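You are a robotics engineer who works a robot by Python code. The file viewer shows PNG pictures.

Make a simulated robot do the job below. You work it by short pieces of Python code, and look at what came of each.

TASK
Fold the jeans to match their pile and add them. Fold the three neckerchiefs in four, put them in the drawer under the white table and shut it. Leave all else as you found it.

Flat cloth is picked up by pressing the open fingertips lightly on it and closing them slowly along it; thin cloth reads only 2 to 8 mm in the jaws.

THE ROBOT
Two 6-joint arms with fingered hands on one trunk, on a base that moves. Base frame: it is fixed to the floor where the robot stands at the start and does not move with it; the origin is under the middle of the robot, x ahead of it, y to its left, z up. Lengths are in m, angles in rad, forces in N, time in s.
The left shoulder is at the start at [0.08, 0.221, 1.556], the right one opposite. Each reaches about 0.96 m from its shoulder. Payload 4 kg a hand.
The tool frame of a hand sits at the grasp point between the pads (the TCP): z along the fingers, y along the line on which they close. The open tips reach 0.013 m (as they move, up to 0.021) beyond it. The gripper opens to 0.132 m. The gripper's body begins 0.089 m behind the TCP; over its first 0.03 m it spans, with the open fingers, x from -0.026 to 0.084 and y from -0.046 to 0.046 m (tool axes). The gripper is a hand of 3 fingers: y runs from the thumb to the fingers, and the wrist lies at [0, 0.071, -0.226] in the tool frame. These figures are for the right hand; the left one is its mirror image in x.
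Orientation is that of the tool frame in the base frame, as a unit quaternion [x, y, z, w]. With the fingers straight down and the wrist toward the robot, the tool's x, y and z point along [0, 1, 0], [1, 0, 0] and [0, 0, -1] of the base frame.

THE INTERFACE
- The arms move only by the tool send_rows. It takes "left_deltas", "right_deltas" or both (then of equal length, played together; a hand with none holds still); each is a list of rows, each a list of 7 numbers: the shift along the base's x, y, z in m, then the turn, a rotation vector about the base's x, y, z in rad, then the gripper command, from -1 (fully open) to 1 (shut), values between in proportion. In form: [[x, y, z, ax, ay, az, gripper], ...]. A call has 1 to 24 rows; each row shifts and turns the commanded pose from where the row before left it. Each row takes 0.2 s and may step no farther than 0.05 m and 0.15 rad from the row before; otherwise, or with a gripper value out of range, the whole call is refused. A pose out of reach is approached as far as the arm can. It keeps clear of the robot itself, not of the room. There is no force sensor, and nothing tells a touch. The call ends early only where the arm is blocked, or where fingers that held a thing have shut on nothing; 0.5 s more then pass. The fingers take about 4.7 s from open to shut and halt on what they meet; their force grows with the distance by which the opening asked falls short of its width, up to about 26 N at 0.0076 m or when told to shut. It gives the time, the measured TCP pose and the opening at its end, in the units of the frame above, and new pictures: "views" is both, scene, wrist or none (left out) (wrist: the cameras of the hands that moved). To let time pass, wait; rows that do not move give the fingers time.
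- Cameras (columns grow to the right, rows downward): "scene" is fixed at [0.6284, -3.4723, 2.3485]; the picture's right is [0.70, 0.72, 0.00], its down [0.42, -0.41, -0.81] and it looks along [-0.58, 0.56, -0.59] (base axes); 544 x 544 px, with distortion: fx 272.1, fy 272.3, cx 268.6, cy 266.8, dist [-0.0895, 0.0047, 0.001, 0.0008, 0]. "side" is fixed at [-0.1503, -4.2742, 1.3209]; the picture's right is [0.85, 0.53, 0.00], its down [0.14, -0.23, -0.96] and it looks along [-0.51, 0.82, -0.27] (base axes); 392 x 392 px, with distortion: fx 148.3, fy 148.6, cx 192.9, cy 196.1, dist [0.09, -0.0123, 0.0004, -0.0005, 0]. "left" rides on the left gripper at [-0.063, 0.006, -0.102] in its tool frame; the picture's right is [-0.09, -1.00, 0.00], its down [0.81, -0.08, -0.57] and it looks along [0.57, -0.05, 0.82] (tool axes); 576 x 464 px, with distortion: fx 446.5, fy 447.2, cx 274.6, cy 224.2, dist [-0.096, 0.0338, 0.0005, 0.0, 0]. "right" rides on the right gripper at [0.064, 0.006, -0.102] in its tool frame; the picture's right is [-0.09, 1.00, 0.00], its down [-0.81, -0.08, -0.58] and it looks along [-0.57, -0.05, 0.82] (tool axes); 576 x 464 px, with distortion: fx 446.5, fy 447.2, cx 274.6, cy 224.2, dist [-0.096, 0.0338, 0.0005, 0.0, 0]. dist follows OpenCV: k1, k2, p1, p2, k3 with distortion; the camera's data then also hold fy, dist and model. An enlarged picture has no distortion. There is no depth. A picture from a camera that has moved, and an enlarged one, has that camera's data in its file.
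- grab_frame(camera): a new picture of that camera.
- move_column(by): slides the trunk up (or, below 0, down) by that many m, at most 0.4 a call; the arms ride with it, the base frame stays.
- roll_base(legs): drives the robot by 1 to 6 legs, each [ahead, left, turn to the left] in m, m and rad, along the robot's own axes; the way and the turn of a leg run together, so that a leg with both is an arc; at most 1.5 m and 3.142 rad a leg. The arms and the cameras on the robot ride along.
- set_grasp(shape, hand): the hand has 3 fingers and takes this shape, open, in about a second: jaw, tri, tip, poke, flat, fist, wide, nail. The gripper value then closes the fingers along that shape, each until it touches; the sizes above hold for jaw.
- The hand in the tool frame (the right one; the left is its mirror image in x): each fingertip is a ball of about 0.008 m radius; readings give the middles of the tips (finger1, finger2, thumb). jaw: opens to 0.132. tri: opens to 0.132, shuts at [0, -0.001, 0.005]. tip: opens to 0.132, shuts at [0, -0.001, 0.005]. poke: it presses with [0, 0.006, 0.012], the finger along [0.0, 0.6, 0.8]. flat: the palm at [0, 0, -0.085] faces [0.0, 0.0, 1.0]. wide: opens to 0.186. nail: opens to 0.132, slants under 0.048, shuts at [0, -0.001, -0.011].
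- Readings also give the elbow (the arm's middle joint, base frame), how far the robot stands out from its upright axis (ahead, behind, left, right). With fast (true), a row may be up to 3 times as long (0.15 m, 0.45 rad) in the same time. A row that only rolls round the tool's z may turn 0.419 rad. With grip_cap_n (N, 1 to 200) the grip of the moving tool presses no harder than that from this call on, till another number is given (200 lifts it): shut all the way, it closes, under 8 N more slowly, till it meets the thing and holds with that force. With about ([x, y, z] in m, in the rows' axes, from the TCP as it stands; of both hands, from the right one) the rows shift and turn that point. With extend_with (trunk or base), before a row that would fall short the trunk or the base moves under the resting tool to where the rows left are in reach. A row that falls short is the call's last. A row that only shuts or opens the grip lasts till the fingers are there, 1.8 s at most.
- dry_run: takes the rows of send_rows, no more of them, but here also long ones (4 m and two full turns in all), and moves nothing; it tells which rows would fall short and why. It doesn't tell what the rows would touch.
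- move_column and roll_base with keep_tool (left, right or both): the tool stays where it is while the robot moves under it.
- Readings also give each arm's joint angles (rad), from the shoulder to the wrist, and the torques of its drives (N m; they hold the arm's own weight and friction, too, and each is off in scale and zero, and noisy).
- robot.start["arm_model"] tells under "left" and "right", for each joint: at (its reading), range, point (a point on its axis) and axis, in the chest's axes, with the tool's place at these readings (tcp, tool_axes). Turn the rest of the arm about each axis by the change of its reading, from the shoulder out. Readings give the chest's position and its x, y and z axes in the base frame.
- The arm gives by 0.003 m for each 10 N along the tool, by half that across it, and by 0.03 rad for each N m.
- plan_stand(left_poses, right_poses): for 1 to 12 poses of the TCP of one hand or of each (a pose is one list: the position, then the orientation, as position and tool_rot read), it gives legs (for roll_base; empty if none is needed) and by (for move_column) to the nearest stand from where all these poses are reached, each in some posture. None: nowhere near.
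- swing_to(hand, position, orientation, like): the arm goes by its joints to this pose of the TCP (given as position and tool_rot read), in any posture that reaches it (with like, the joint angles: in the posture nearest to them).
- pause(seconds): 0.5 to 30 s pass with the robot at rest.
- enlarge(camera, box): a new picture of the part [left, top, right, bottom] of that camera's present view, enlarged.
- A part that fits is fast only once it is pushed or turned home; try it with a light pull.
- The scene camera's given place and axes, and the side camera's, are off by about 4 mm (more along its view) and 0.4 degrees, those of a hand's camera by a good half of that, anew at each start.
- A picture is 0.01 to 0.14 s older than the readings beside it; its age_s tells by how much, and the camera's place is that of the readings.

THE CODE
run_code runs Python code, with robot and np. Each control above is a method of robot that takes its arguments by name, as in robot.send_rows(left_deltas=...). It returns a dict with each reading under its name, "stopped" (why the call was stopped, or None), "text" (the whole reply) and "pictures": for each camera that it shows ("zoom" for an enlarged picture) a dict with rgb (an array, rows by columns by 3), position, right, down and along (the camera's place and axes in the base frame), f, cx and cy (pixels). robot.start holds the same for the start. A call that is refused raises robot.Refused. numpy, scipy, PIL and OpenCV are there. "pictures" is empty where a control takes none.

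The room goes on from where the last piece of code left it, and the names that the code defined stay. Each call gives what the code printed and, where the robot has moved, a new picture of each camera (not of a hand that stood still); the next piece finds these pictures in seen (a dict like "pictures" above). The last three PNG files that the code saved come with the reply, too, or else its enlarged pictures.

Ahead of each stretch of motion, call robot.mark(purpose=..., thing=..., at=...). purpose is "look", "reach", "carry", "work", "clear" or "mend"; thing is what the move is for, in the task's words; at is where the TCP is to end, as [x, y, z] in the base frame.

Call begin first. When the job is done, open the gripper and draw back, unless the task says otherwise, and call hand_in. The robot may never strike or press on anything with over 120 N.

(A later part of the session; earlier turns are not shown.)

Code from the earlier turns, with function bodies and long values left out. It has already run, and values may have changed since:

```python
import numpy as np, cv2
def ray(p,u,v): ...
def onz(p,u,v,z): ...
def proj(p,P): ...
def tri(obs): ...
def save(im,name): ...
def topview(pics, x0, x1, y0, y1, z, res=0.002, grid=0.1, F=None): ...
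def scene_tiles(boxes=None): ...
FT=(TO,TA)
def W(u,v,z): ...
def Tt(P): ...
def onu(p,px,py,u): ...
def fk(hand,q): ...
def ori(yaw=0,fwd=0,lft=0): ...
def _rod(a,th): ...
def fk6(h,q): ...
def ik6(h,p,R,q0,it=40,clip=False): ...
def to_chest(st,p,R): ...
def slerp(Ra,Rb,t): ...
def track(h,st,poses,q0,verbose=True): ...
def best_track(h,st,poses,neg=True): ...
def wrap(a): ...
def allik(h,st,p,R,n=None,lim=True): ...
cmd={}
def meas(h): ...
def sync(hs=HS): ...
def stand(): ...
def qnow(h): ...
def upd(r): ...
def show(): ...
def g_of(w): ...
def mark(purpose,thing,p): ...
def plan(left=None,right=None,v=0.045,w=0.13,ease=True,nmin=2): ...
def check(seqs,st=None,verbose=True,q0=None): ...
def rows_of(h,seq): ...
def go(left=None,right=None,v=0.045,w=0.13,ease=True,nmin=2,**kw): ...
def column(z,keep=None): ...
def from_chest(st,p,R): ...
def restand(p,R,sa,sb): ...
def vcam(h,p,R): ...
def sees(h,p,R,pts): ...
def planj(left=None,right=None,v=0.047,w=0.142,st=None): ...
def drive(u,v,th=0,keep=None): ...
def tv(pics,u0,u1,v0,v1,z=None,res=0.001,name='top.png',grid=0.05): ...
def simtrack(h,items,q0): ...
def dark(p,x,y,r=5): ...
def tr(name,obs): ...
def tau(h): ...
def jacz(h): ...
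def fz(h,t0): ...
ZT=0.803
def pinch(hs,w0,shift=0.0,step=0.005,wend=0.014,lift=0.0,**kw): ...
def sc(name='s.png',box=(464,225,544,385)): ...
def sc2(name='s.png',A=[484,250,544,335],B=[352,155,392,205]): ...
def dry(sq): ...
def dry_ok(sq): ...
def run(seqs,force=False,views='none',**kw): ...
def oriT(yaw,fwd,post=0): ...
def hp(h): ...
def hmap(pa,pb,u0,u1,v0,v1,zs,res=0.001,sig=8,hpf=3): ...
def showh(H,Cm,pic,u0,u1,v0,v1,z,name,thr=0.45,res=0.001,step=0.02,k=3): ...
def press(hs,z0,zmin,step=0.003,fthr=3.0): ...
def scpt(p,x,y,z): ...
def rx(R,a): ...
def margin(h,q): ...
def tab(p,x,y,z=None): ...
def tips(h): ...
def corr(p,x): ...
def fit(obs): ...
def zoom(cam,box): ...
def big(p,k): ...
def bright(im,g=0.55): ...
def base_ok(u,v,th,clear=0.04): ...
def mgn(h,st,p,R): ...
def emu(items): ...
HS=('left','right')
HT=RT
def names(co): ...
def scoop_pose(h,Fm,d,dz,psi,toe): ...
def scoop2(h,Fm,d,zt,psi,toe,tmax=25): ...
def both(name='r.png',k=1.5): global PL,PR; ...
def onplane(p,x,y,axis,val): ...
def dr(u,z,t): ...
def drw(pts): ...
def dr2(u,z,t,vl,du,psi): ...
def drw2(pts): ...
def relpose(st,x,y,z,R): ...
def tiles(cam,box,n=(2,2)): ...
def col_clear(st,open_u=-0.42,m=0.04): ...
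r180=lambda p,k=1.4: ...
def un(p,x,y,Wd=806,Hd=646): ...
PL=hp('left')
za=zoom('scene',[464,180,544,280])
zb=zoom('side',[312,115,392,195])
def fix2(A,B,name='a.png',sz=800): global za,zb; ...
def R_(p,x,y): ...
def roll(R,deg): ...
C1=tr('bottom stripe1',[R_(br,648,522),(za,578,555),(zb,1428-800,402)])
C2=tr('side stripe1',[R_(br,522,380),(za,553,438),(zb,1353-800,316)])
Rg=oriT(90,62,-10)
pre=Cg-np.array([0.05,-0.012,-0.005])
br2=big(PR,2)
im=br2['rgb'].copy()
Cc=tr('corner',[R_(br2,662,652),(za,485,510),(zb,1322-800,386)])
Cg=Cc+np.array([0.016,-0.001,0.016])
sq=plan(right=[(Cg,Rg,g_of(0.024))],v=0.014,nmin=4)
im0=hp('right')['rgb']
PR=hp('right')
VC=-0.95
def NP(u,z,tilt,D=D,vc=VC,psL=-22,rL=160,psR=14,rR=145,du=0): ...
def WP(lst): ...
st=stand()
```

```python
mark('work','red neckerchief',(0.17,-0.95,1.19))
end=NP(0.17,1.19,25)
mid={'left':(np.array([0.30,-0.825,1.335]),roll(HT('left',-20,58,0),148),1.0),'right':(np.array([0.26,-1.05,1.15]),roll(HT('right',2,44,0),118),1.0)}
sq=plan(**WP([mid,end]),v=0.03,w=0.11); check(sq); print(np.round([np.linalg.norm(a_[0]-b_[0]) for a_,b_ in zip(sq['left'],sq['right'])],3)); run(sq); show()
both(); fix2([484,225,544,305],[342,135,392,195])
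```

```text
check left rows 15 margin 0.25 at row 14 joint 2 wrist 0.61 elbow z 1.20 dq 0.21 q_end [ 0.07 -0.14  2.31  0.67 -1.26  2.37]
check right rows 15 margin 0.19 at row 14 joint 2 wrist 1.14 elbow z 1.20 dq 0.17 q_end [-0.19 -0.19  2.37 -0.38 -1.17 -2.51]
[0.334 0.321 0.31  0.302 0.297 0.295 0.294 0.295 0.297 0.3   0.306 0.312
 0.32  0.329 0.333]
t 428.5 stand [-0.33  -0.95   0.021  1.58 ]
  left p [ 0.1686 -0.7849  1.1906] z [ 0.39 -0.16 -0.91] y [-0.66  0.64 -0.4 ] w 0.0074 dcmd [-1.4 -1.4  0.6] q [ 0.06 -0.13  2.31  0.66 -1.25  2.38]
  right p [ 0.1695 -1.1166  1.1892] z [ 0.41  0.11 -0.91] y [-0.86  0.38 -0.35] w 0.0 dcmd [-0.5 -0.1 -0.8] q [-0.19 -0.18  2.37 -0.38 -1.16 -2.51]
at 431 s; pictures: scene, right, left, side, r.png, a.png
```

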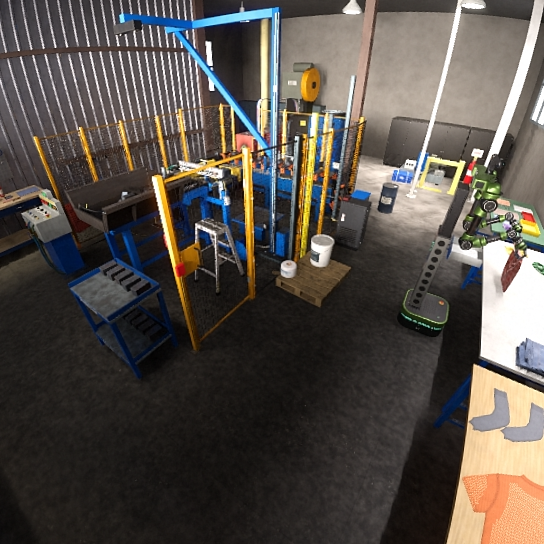

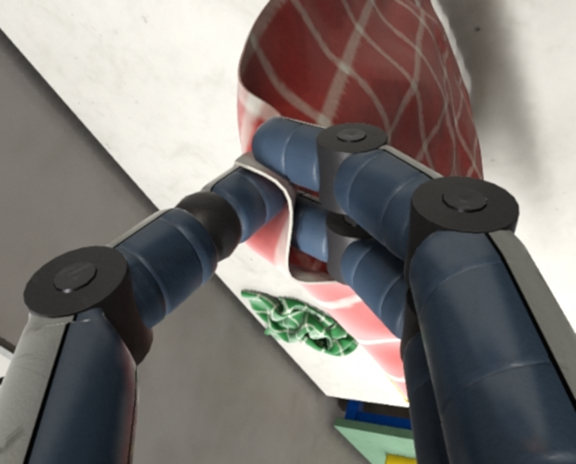

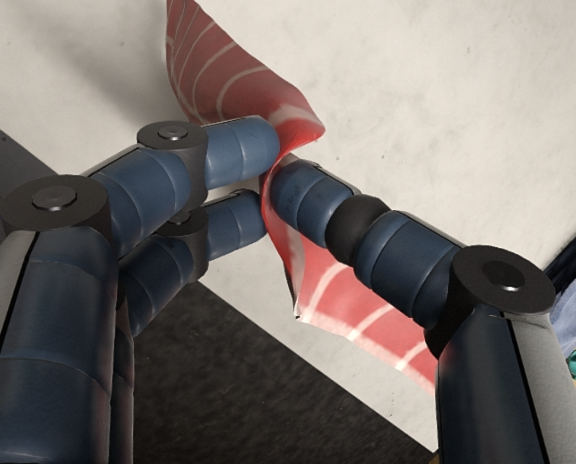

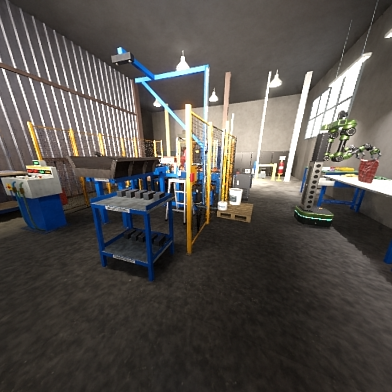

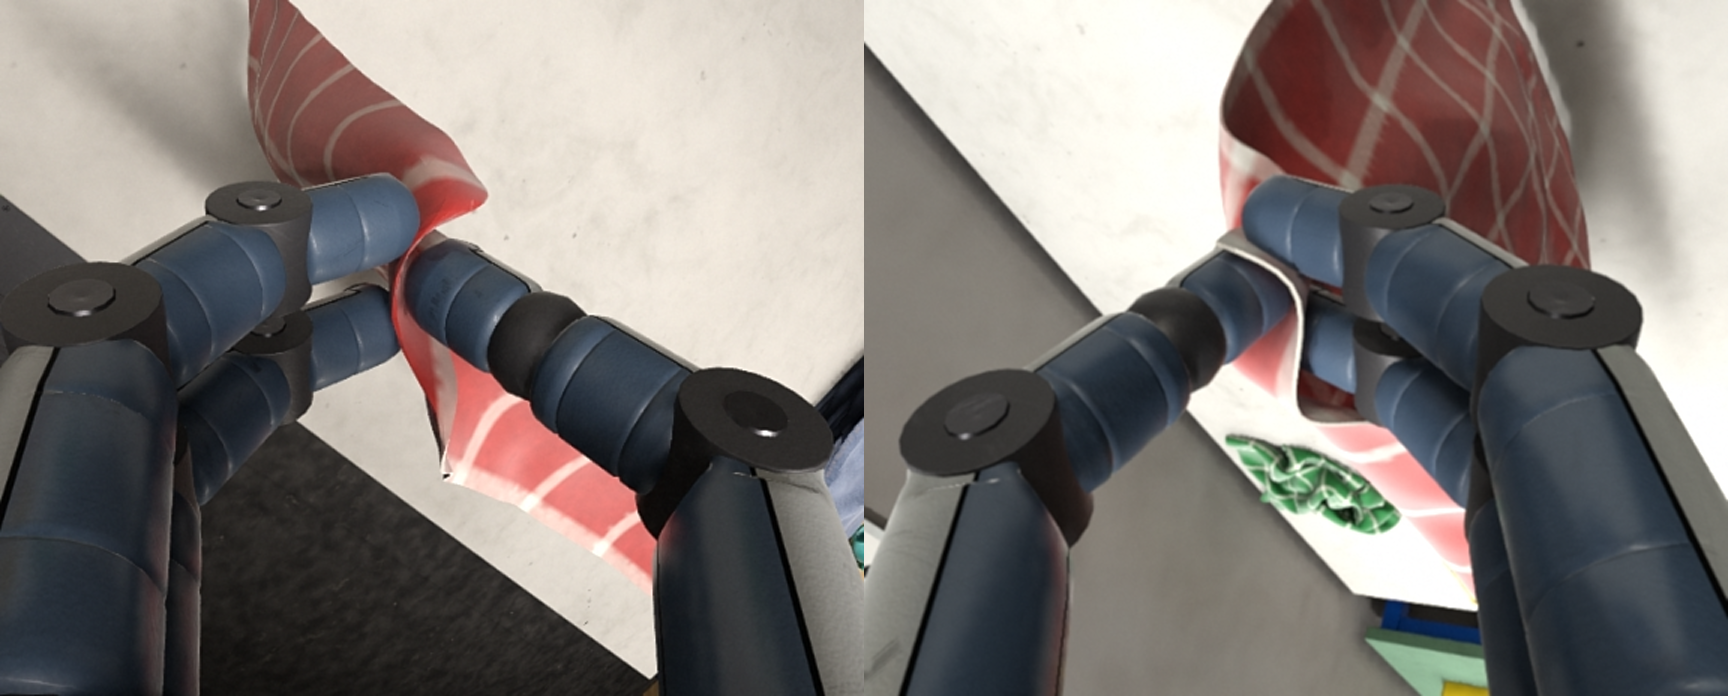

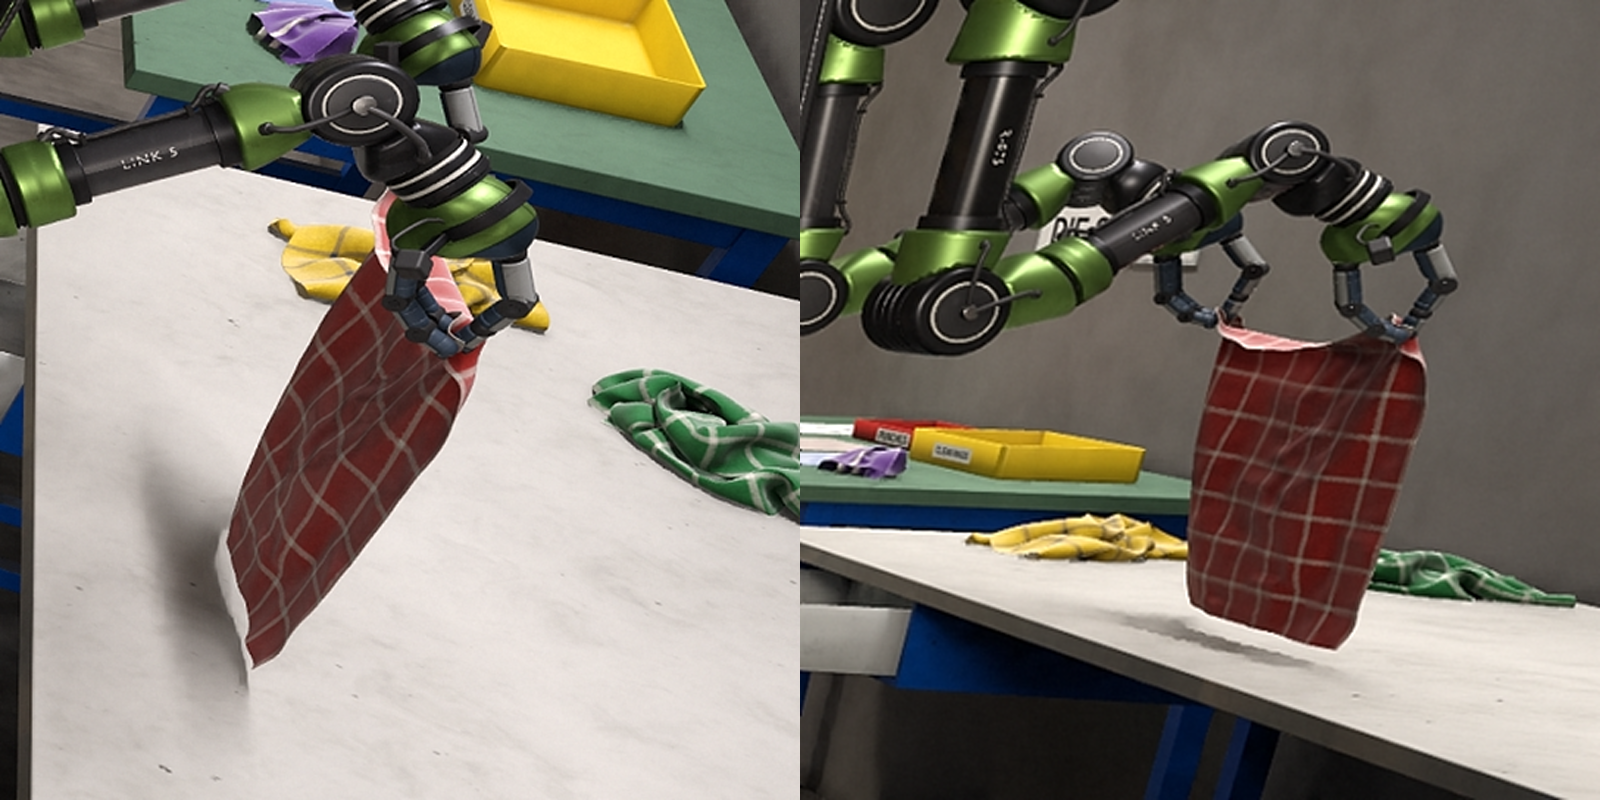

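```python
def search(poses,ths,us,vs,zs,n=6,drawer=True):
    res=[]
    for th in ths:
      for u in us:
        for v in vs:
          if not base_ok(u,v,np.radians(th)): continue
          if drawer and not col_clear((u,v,np.radians(th),1.5),-0.36): continue
          for z in zs:
            st=(u,v,np.radians(th),z); m=[]
            for h,p,R in poses:
                m.append(mgn(h,st,np.array(p,float),R)[0])
                if m[-1]<0: break
            res.append((round(float(min(m)),2),u,v,th,z,np.round(m,2)))
    res.sort(key=lambda r:-r[0])
    for r in res[:n]: print(r)
    return res
for ps1,c0 in ((0,(0.28,-0.95)),(-25,(0.29,-0.99))):
    d=np.array([np.cos(np.radians(ps1)),np.sin(np.radians(ps1))]); c0=np.array(c0); ps2=ps1+90
    poses=[]
    for h,s in (('left',-1),('right',1)):
        q=c0+s*0.07*d
        poses+=[(h,(*q,0.815),HT(h,ps2,2,20)),(h,(*q,1.02),HT(h,ps2,38,20))]
    print(ps1); search(poses,(20,35,50,65),(-0.03,-0.08,-0.14,-0.2),(-1.1,-1.17,-1.24,-1.31),(1.58,))
```

```text
0
(0.0, -0.03, -1.1, 35, 1.58, array([0.21, 0.2 , 0.28, 0.  ]))
(0.0, -0.08, -1.17, 50, 1.58, array([0.51, 0.38, 0.  , 0.  ]))
(-0.01, -0.08, -1.1, 50, 1.58, array([ 0.49,  0.43,  0.24, -0.01]))
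(-0.02, -0.14, -1.1, 50, 1.58, array([ 0.58,  0.54,  0.15, -0.02]))
(-0.02, -0.14, -1.17, 65, 1.58, array([ 0.14,  0.55,  0.19, -0.02]))
(-0.03, -0.14, -1.1, 65, 1.58, array([ 0.27,  0.53,  0.28, -0.03]))
-25
(0.08, -0.08, -1.24, 50, 1.58, array([0.45, 0.35, 0.2 , 0.08]))
(0.07, -0.03, -1.1, 35, 1.58, array([0.34, 0.14, 0.15, 0.07]))
(0.07, -0.03, -1.17, 35, 1.58, array([0.36, 0.07, 0.22, 0.09]))
(0.06, -0.08, -1.17, 35, 1.58, array([0.49, 0.2 , 0.09, 0.06]))
(0.05, -0.08, -1.17, 50, 1.58, array([0.57, 0.35, 0.18, 0.05]))
(0.03, -0.08, -1.1, 35, 1.58, array([0.47, 0.26, 0.21, 0.03]))
at 431 s; pictures: none, as the robot has not moved
```

```python
D=0.338
sq=plan(**WP([NP(0.195,1.162,25,D),NP(0.29,1.075,25,D),NP(0.385,0.978,25,D)]),v=0.018,w=0.08); check(sq); run(sq); show()
both(); fix2([484,245,544,315],[342,150,392,200])
zc=zoom('scene',[484,255,544,315])
save(np.hstack([topview([p],0.05,0.55,-1.2,-0.7,ZT+0.002,0.001,0.05,FT) for p in (PL,PR,zc)]),'top.png')
```

```text
check left rows 18 margin 0.28 at row 0 joint 2 wrist 0.72 elbow z 1.20 dq 0.11 q_end [ 0.03  0.37  1.04  1.05 -0.72  1.71]
check right rows 18 margin 0.22 at row 0 joint 2 wrist 0.48 elbow z 1.20 dq 0.10 q_end [-0.09  0.29  1.18 -0.6  -0.48 -2.17]
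t 436.2 stand [-0.33  -0.95   0.021  1.58 ]
  left p [ 0.384  -0.7827  0.9783] z [ 0.39 -0.16 -0.91] y [-0.66  0.64 -0.4 ] w 0.0074 dcmd [-1.  -1.7  0.3] q [ 0.03  0.37  1.06  1.05 -0.71  1.72]
  right p [ 0.3847 -1.1188  0.9769] z [ 0.41  0.11 -0.91] y [-0.86  0.38 -0.35] w 0.0 dcmd [-0.3  0.2 -1.1] q [-0.09  0.29  1.17 -0.6  -0.47 -2.17]
at 436 s; pictures: scene, right, left, side, r.png, a.png, top.png
```

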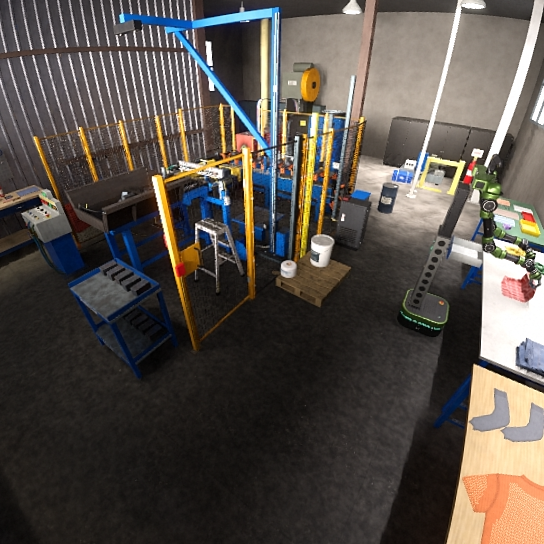

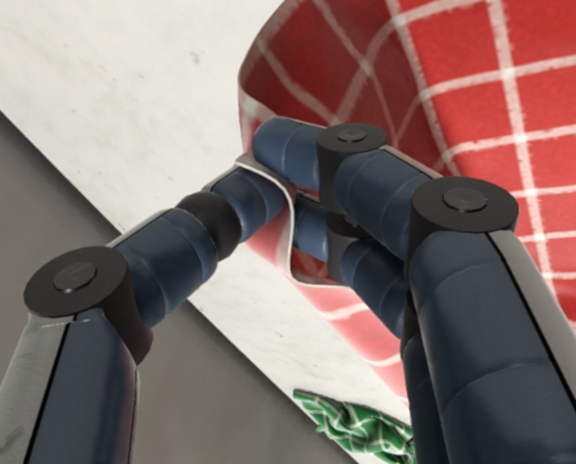

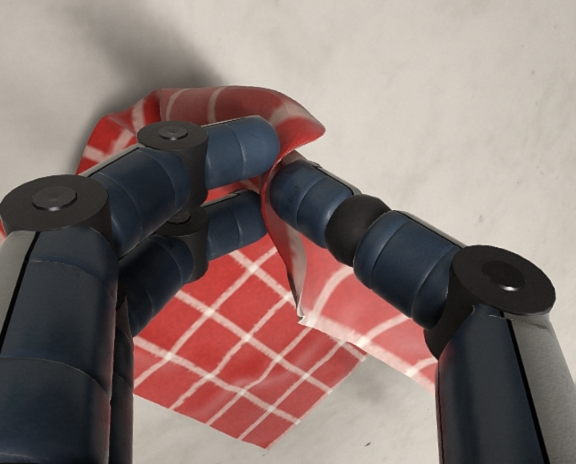

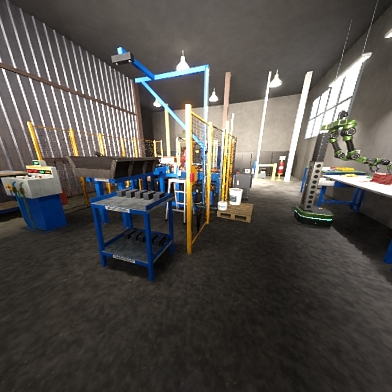

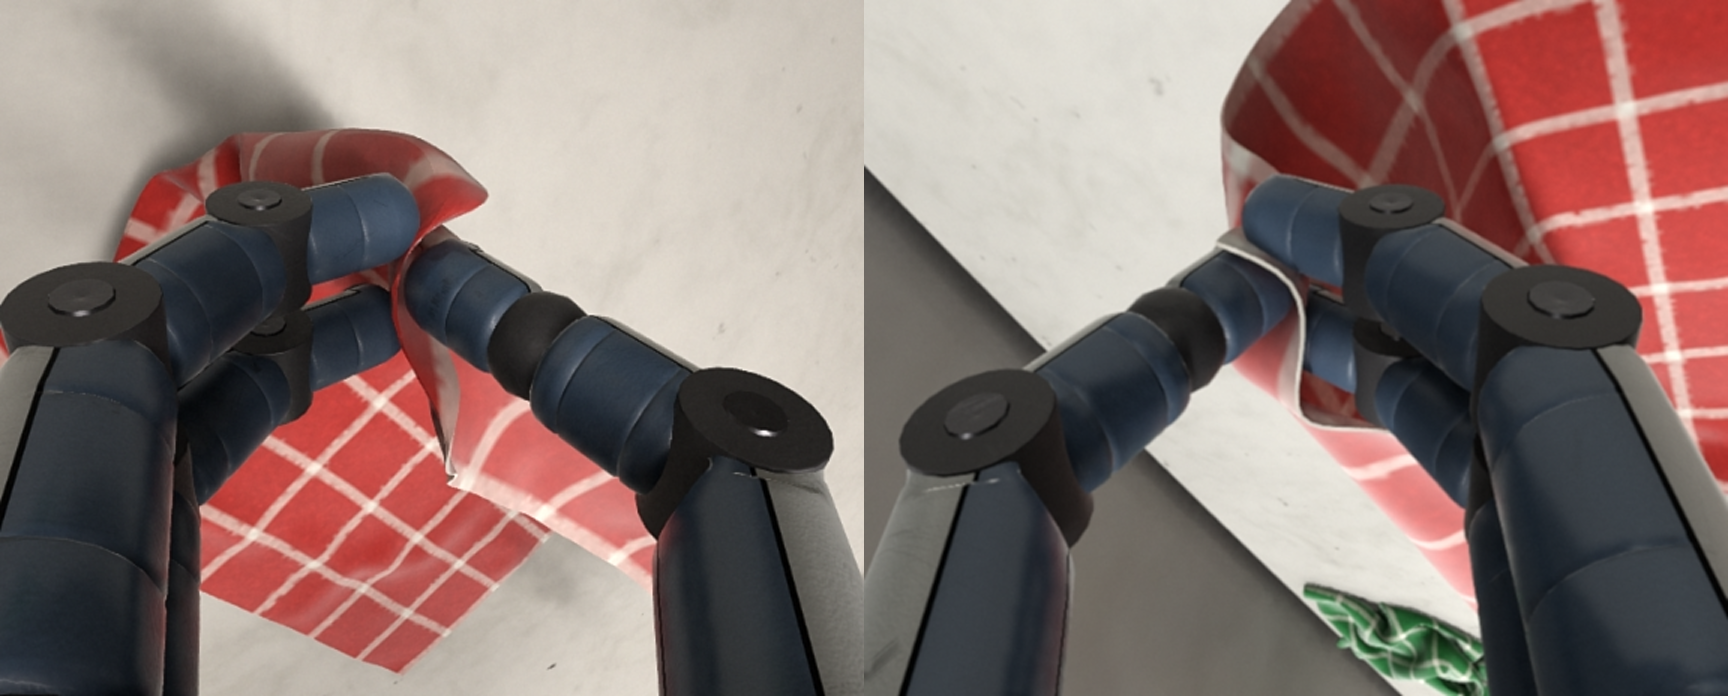

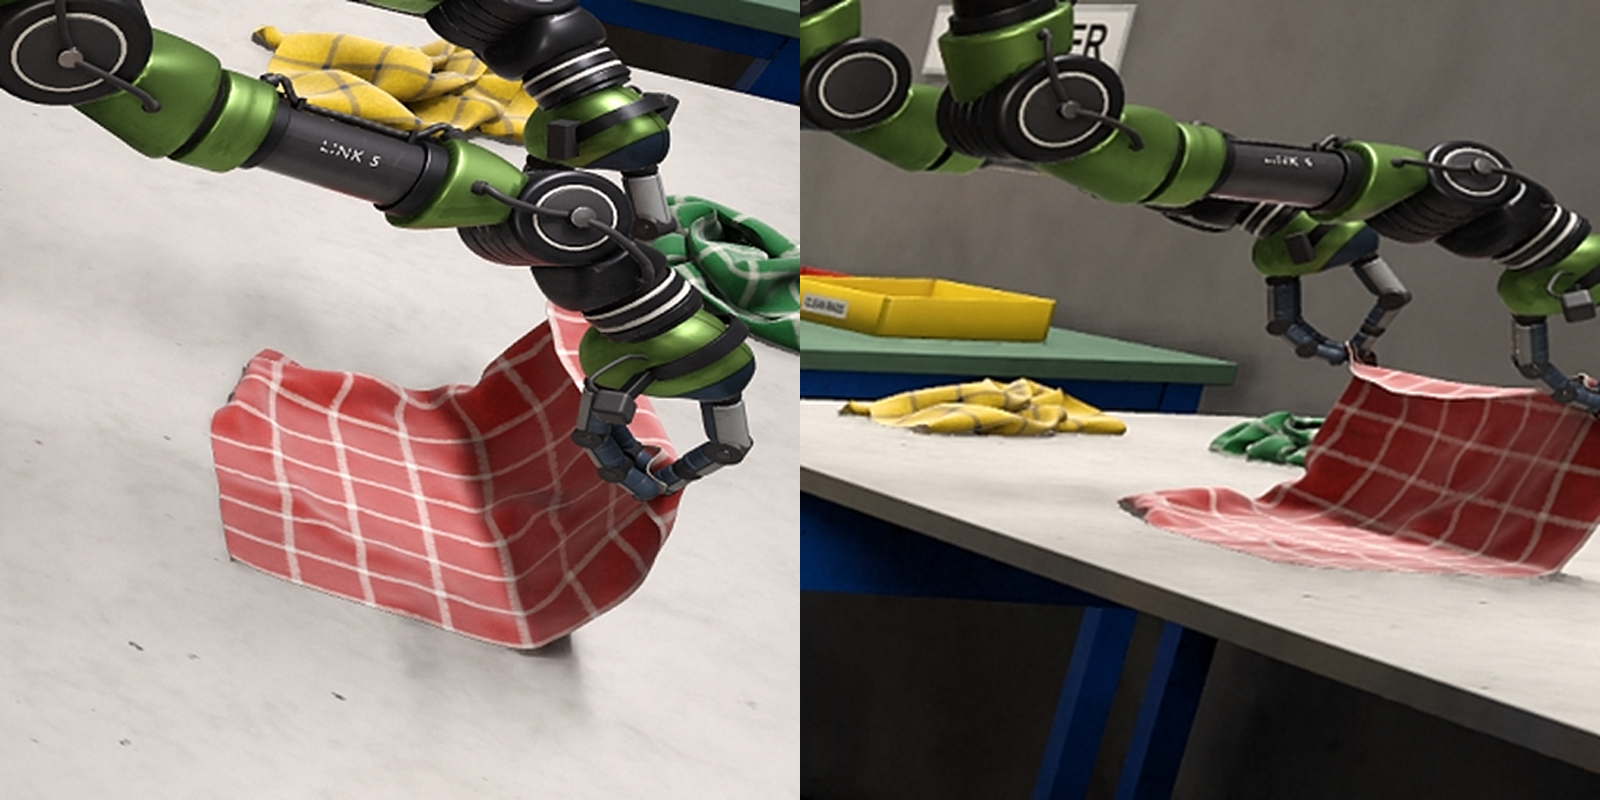

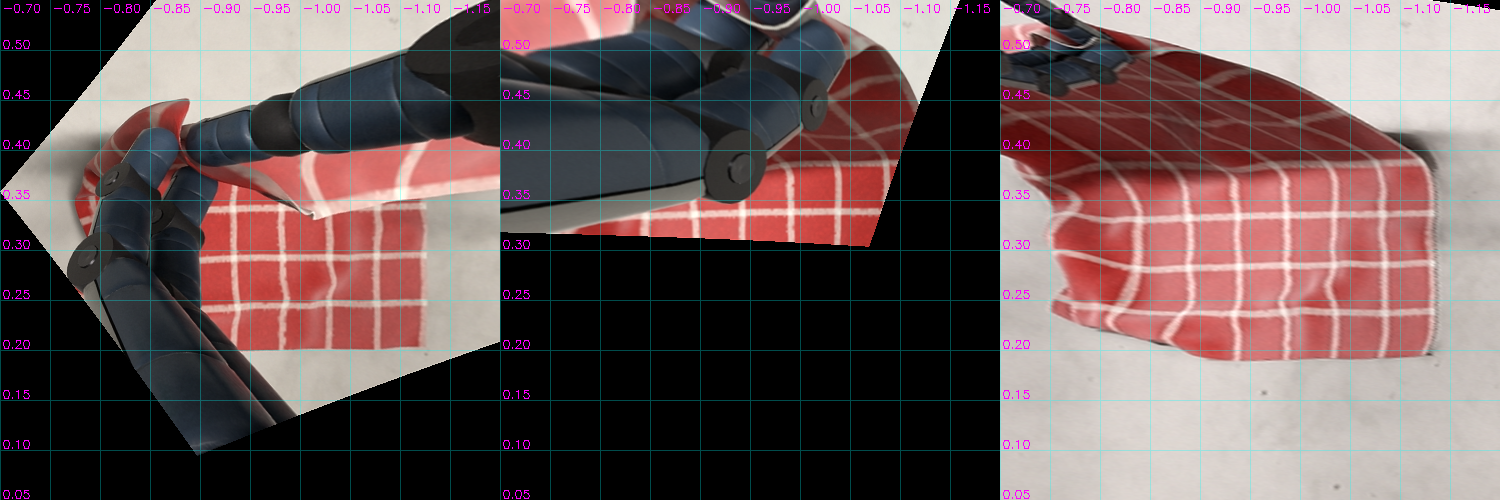

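```python
for ps1,c0 in ((0,(0.385,-0.97)),(-12,(0.37,-0.99))):
    d=np.array([np.cos(np.radians(ps1)),np.sin(np.radians(ps1))]); c0=np.array(c0); ps2=ps1+90
    f=np.array([np.cos(np.radians(ps2)),np.sin(np.radians(ps2))])
    poses=[]
    for h,s in (('left',-1),('right',1)):
        q=c0+s*0.07*d
        poses+=[(h,(*q,0.815),HT(h,ps2,2,18)),(h,(*(q+0.03*f),1.02),HT(h,ps2,52,18))]
    print(ps1); search(poses,(20,35,45,55),(0.0,-0.03,-0.06,-0.1),(-1.05,-1.12,-1.19),(1.52,1.58))
print(proj(zoom('side',[0,0,392,392]),W(0.5,-0.95,0.98)))
```

```text
0
(0.15, -0.03, -1.05, 35, 1.58, array([0.53, 0.42, 0.16, 0.15]))
(0.13, -0.06, -1.05, 45, 1.58, array([0.5 , 0.49, 0.28, 0.13]))
(0.05, -0.06, -1.12, 35, 1.52, array([0.51, 0.3 , 0.09, 0.05]))
(0.05, -0.1, -1.19, 55, 1.52, array([0.45, 0.43, 0.07, 0.05]))
(0.04, -0.03, -1.12, 35, 1.52, array([0.43, 0.28, 0.18, 0.04]))
(0.03, -0.03, -1.05, 20, 1.52, array([0.3 , 0.21, 0.2 , 0.03]))
-12
(0.2, -0.06, -1.12, 45, 1.58, array([0.52, 0.53, 0.22, 0.2 ]))
(0.18, -0.03, -1.05, 35, 1.58, array([0.53, 0.46, 0.28, 0.18]))
(0.17, -0.06, -1.05, 35, 1.58, array([0.62, 0.48, 0.23, 0.17]))
(0.15, -0.06, -1.05, 45, 1.58, array([0.5 , 0.51, 0.28, 0.15]))
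(0.15, -0.1, -1.05, 45, 1.58, array([0.22, 0.55, 0.23, 0.15]))
(0.13, 0.0, -1.05, 20, 1.58, array([0.3 , 0.34, 0.13, 0.21]))
[394.44753884 172.78052776]
at 436 s; pictures: 686_zoom.png
```

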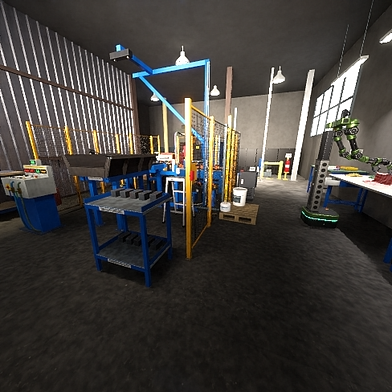

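```python
def NP2(uc,vc,z,tilt,ps,D=0.338,rL=160,rR=145):
    l=np.array([-np.sin(np.radians(ps)),np.cos(np.radians(ps)),0]); c=np.array([uc,vc,z])
    return {'left':(c+l*D/2,roll(HT('left',ps-22,tilt,0),rL),1.0),'right':(c-l*D/2,roll(HT('right',ps+14,tilt,0),rR),1.0)}
sq=plan(**WP([NP2(0.465,-0.965,0.978,32,-6)]),v=0.016,w=0.08); check(sq); run(sq); show()
both(); fix2([494,255,544,315],[352,160,392,200])
zc=zoom('scene',[494,260,544,315])
save(np.hstack([topview([p],0.1,0.6,-1.2,-0.7,ZT+0.002,0.001,0.05,FT) for p in (PL,PR,zc)]),'top.png')
```

```text
check left rows 8 margin -1.00 at row 5 joint 2 wrist 0.69 elbow z 1.25 dq 0.34 q_end [ 0.04  0.93 -0.    1.8  -0.71  0.76]
check right rows 8 margin 0.51 at row 7 joint 2 wrist 0.37 elbow z 1.23 dq 0.12 q_end [-0.08  0.46  0.86 -1.17 -0.37 -1.52]
check left rows 8 margin -1.00 at row 5 joint 2 wrist 0.69 elbow z 1.25 dq 0.34 q_end [ 0.04  0.93 -0.    1.8  -0.71  0.76]
check right rows 8 margin 0.51 at row 7 joint 2 wrist 0.37 elbow z 1.23 dq 0.12 q_end [-0.08  0.46  0.86 -1.17 -0.37 -1.52]
Traceback (most recent call last):
  File "code172", line 4, in <module>
    sq=plan(**WP([NP2(0.465,-0.965,0.978,32,-6)]),v=0.016,w=0.08); check(sq); run(sq); show()
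                                                                              ~~~^^^^
  File "code30", line 10, in run
    check(seqs); raise RuntimeError('path outside limits')
                 ^^^^^^^^^^^^^^^^^^^^^^^^^^^^^^^^^^^^^^^^^
RuntimeError: path outside limits
at 436 s; pictures: none, as the robot has not moved
```

```python
drive(-0.245,-0.89,np.radians(-4.8)); show()
both(); fix2([494,255,544,315],[352,160,392,200])
zc=zoom('scene',[494,260,544,315])
save(np.hstack([topview([p],0.1,0.6,-1.2,-0.7,ZT+0.002,0.001,0.05,FT) for p in (PL,PR,zc)]),'top.png')
```

```text
t 438.3 stand [-0.25  -0.891 -0.086  1.58 ]
  left p [ 0.4792 -0.7964  0.9794] z [ 0.38 -0.2  -0.91] y [-0.59  0.7  -0.4 ] w 0.0074 dcmd [0. 0. 0.] q [ 0.04  0.37  1.06  1.04 -0.72  1.72]
  right p [ 0.4457 -1.1314  0.9781] z [ 0.42  0.06 -0.9 ] y [-0.82  0.46 -0.35] w 0.0 dcmd [0. 0. 0.] q [-0.09  0.29  1.18 -0.6  -0.47 -2.17]
at 439 s; pictures: scene, right, left, side, r.png, a.png, top.png
```

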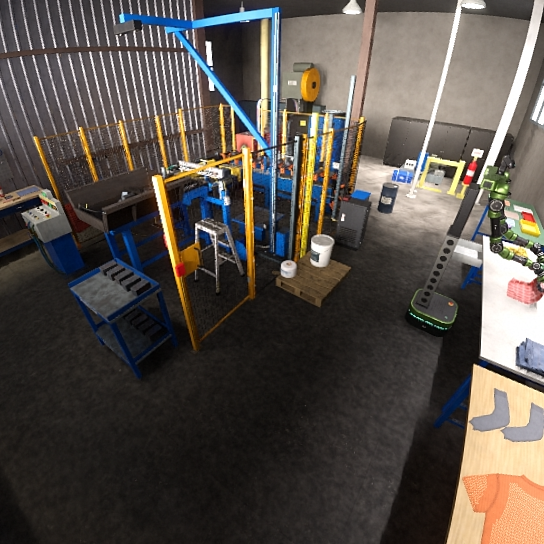

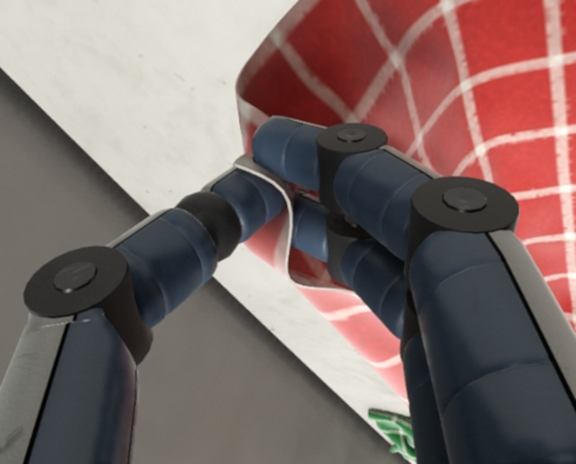

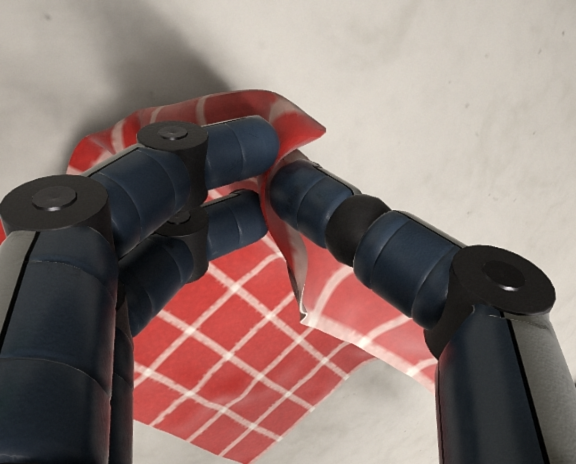

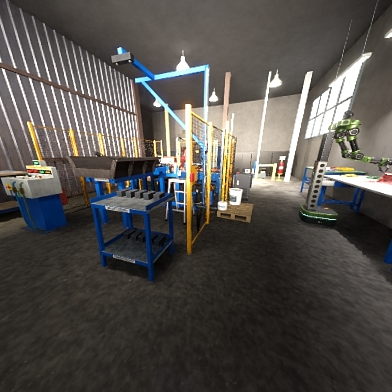

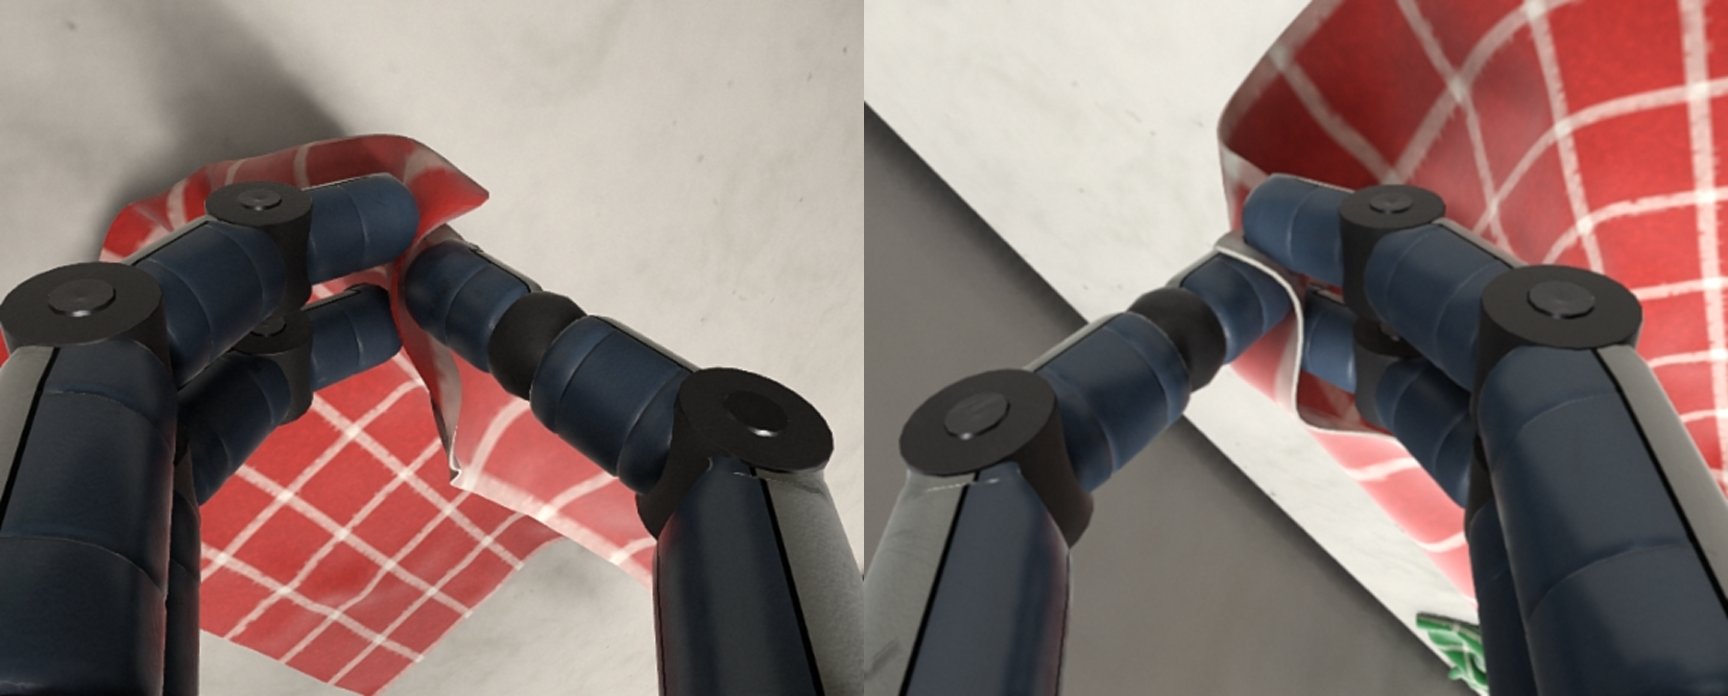

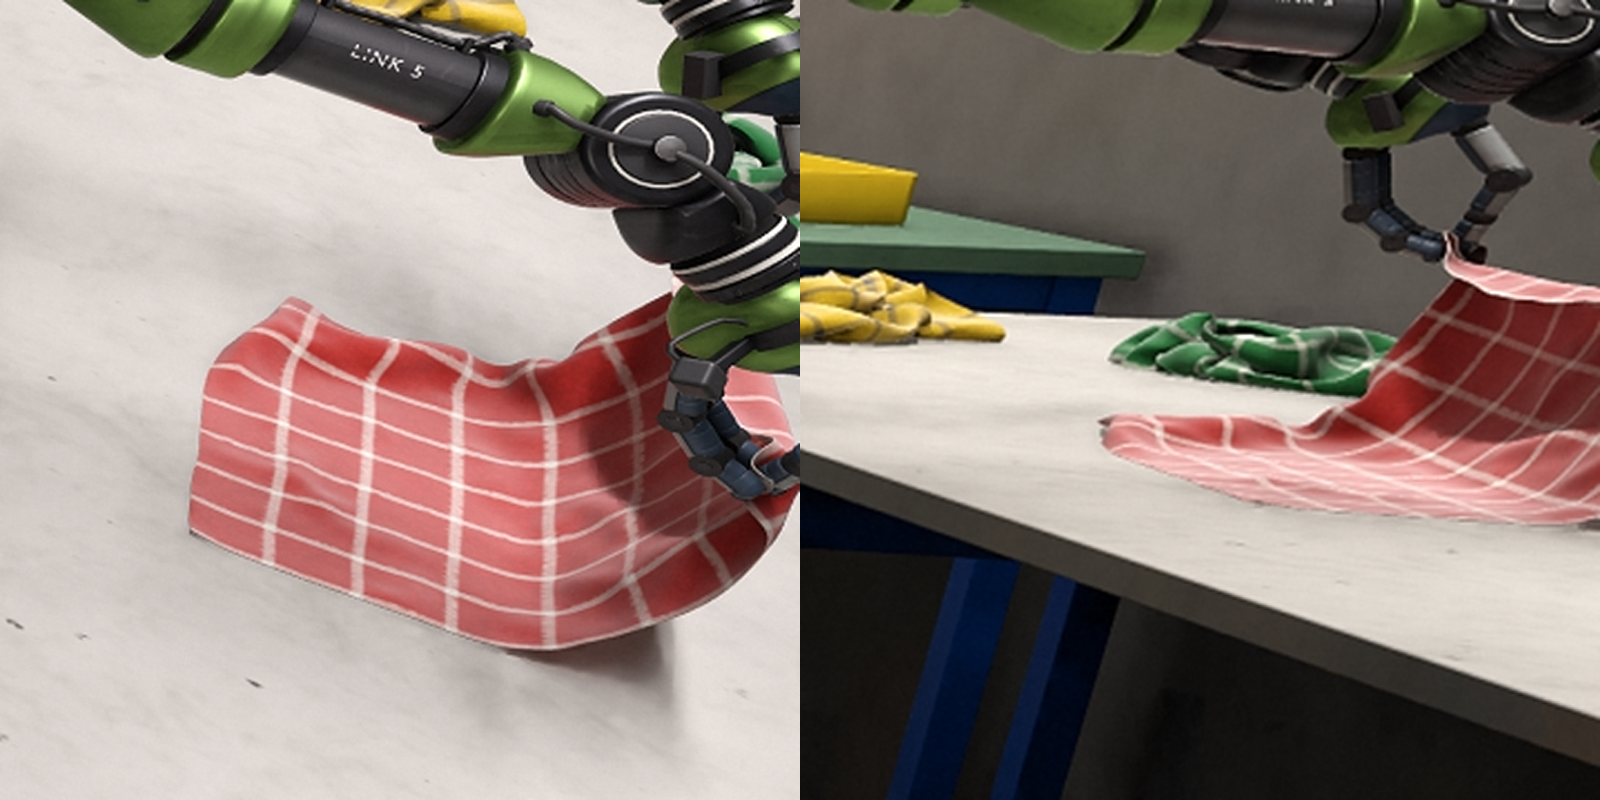

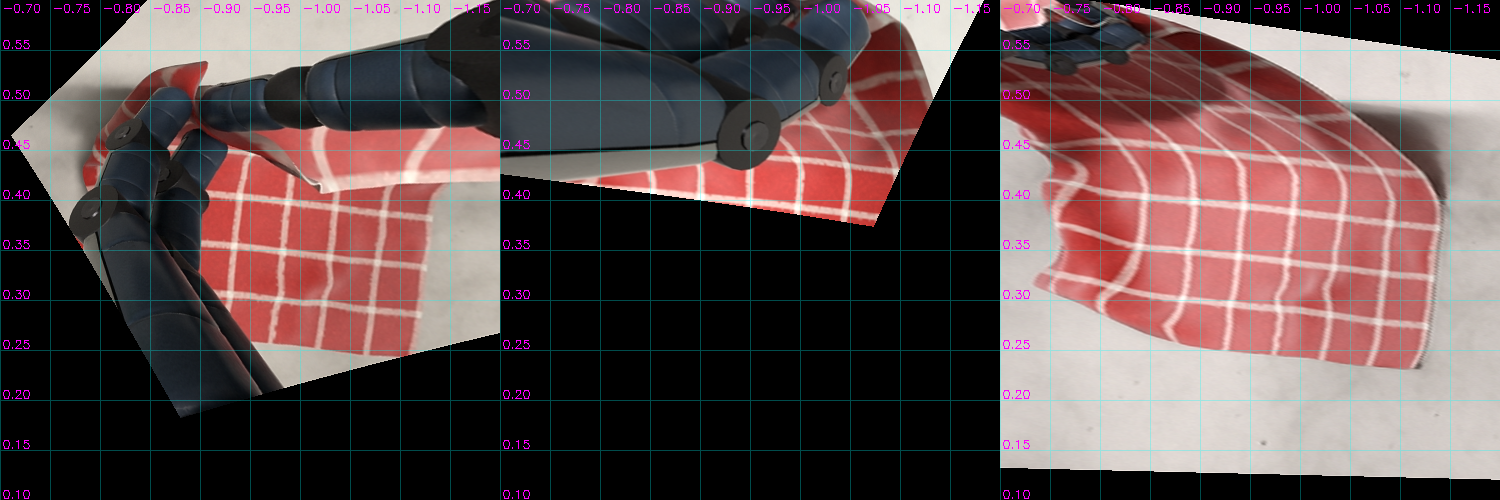

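```python
print(proj(seen['scene'],W(0.31,-0.78,0.81)),proj(seen['side'],W(0.31,-0.78,0.81)))
fix2([506,272,526,292],[362,175,378,191])
zl=zoom('left',[0,80,220,300]); save(big(zl,1.7)['rgb'],'r.png')
```

```text
[516.09741533 278.3789208 ] [366.5930547  181.57985762]
at 439 s; pictures: a.png, r.png
```

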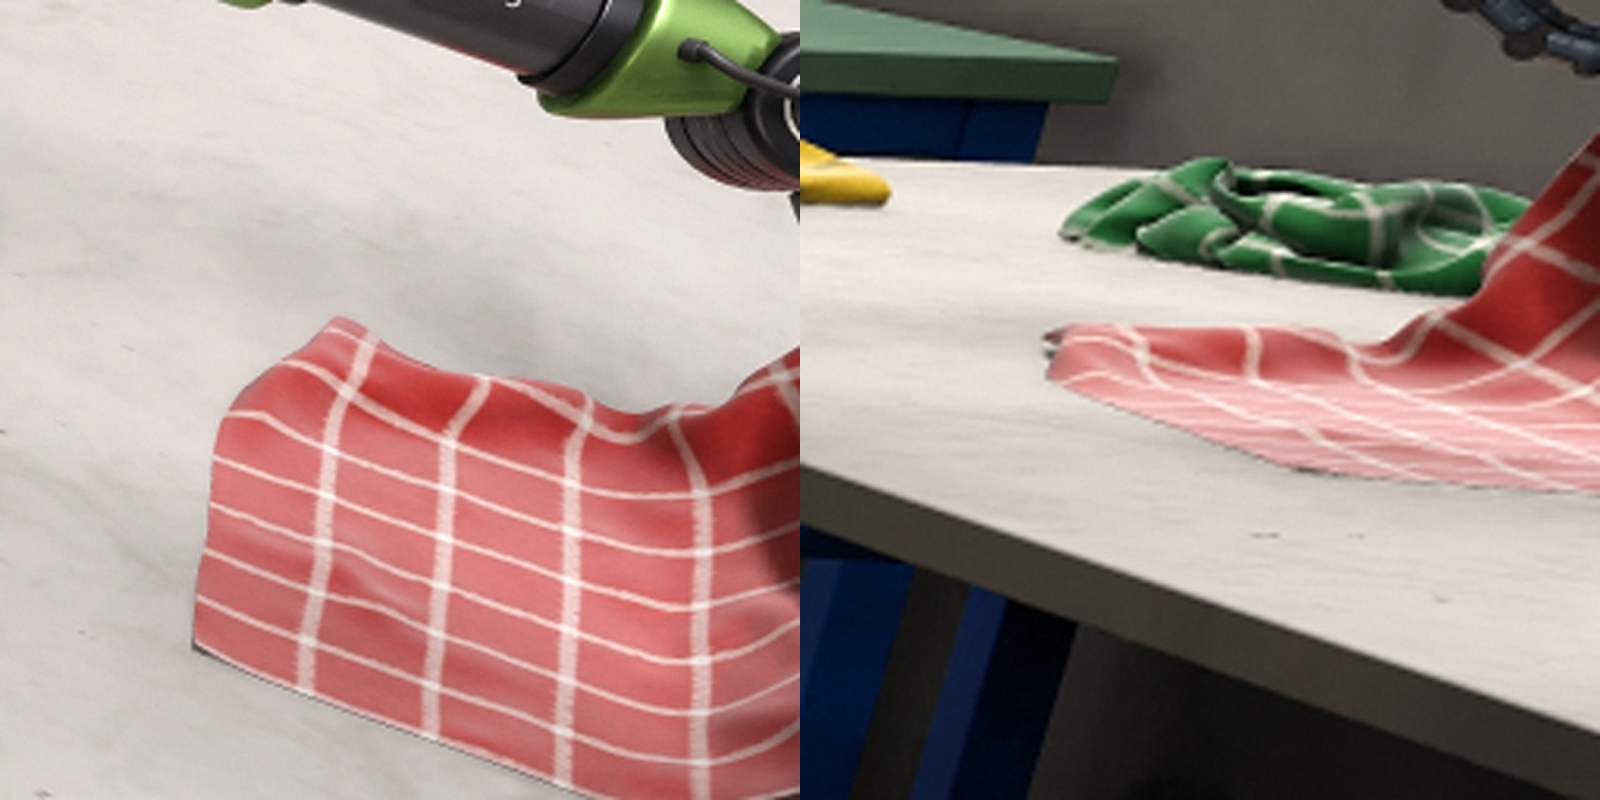

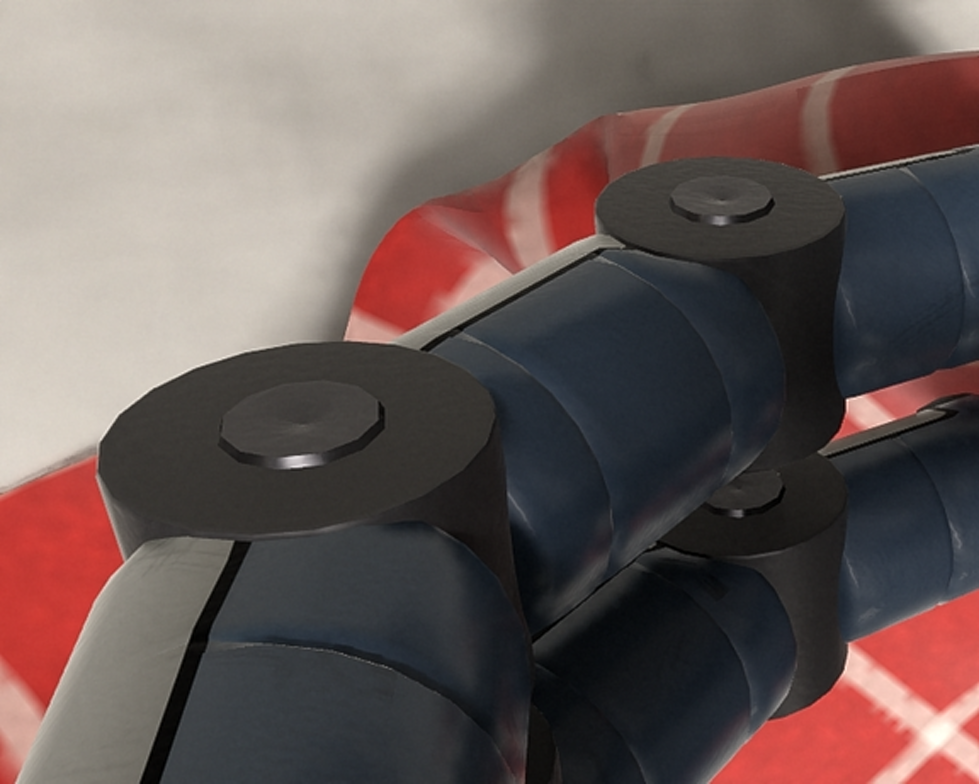

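```python
a={h:[(cmd[h][0]+np.array([-0.004,-0.11,0.0]),cmd[h][1],1.0)] for h in HS}
sq=plan(**a,v=0.02); check(sq); run(sq); show()
both(); fix2([494,260,544,320],[352,160,392,200])
zc=zoom('scene',[494,265,544,320])
save(np.hstack([topview([p],0.1,0.6,-1.3,-0.8,ZT+0.002,0.001,0.05,FT) for p in (PL,PR,zc)]),'top.png')
```

```text
check left rows 7 margin 0.63 at row 6 joint 2 wrist 0.52 elbow z 1.24 dq 0.04 q_end [-0.18  0.42  0.98  0.95 -0.52  1.88]
check right rows 7 margin 0.34 at row 6 joint 5 wrist 0.37 elbow z 1.23 dq 0.09 q_end [ 0.13  0.32  1.13 -0.18 -0.37 -2.66]
t 441.1 stand [-0.25  -0.891 -0.086  1.58 ]
  left p [ 0.4766 -0.9061  0.9785] z [ 0.37 -0.2  -0.91] y [-0.59  0.7  -0.4 ] w 0.0074 dcmd [ 1.4  0.2 -0.9] q [-0.18  0.41  0.99  0.94 -0.52  1.89]
  right p [ 0.4429 -1.2412  0.9775] z [ 0.42  0.06 -0.91] y [-0.82  0.46 -0.35] w 0.0 dcmd [ 1.2  0.2 -0.6] q [ 0.13  0.31  1.15 -0.16 -0.38 -2.68]
at 441 s; pictures: scene, right, left, side, r.png, a.png, top.png
```

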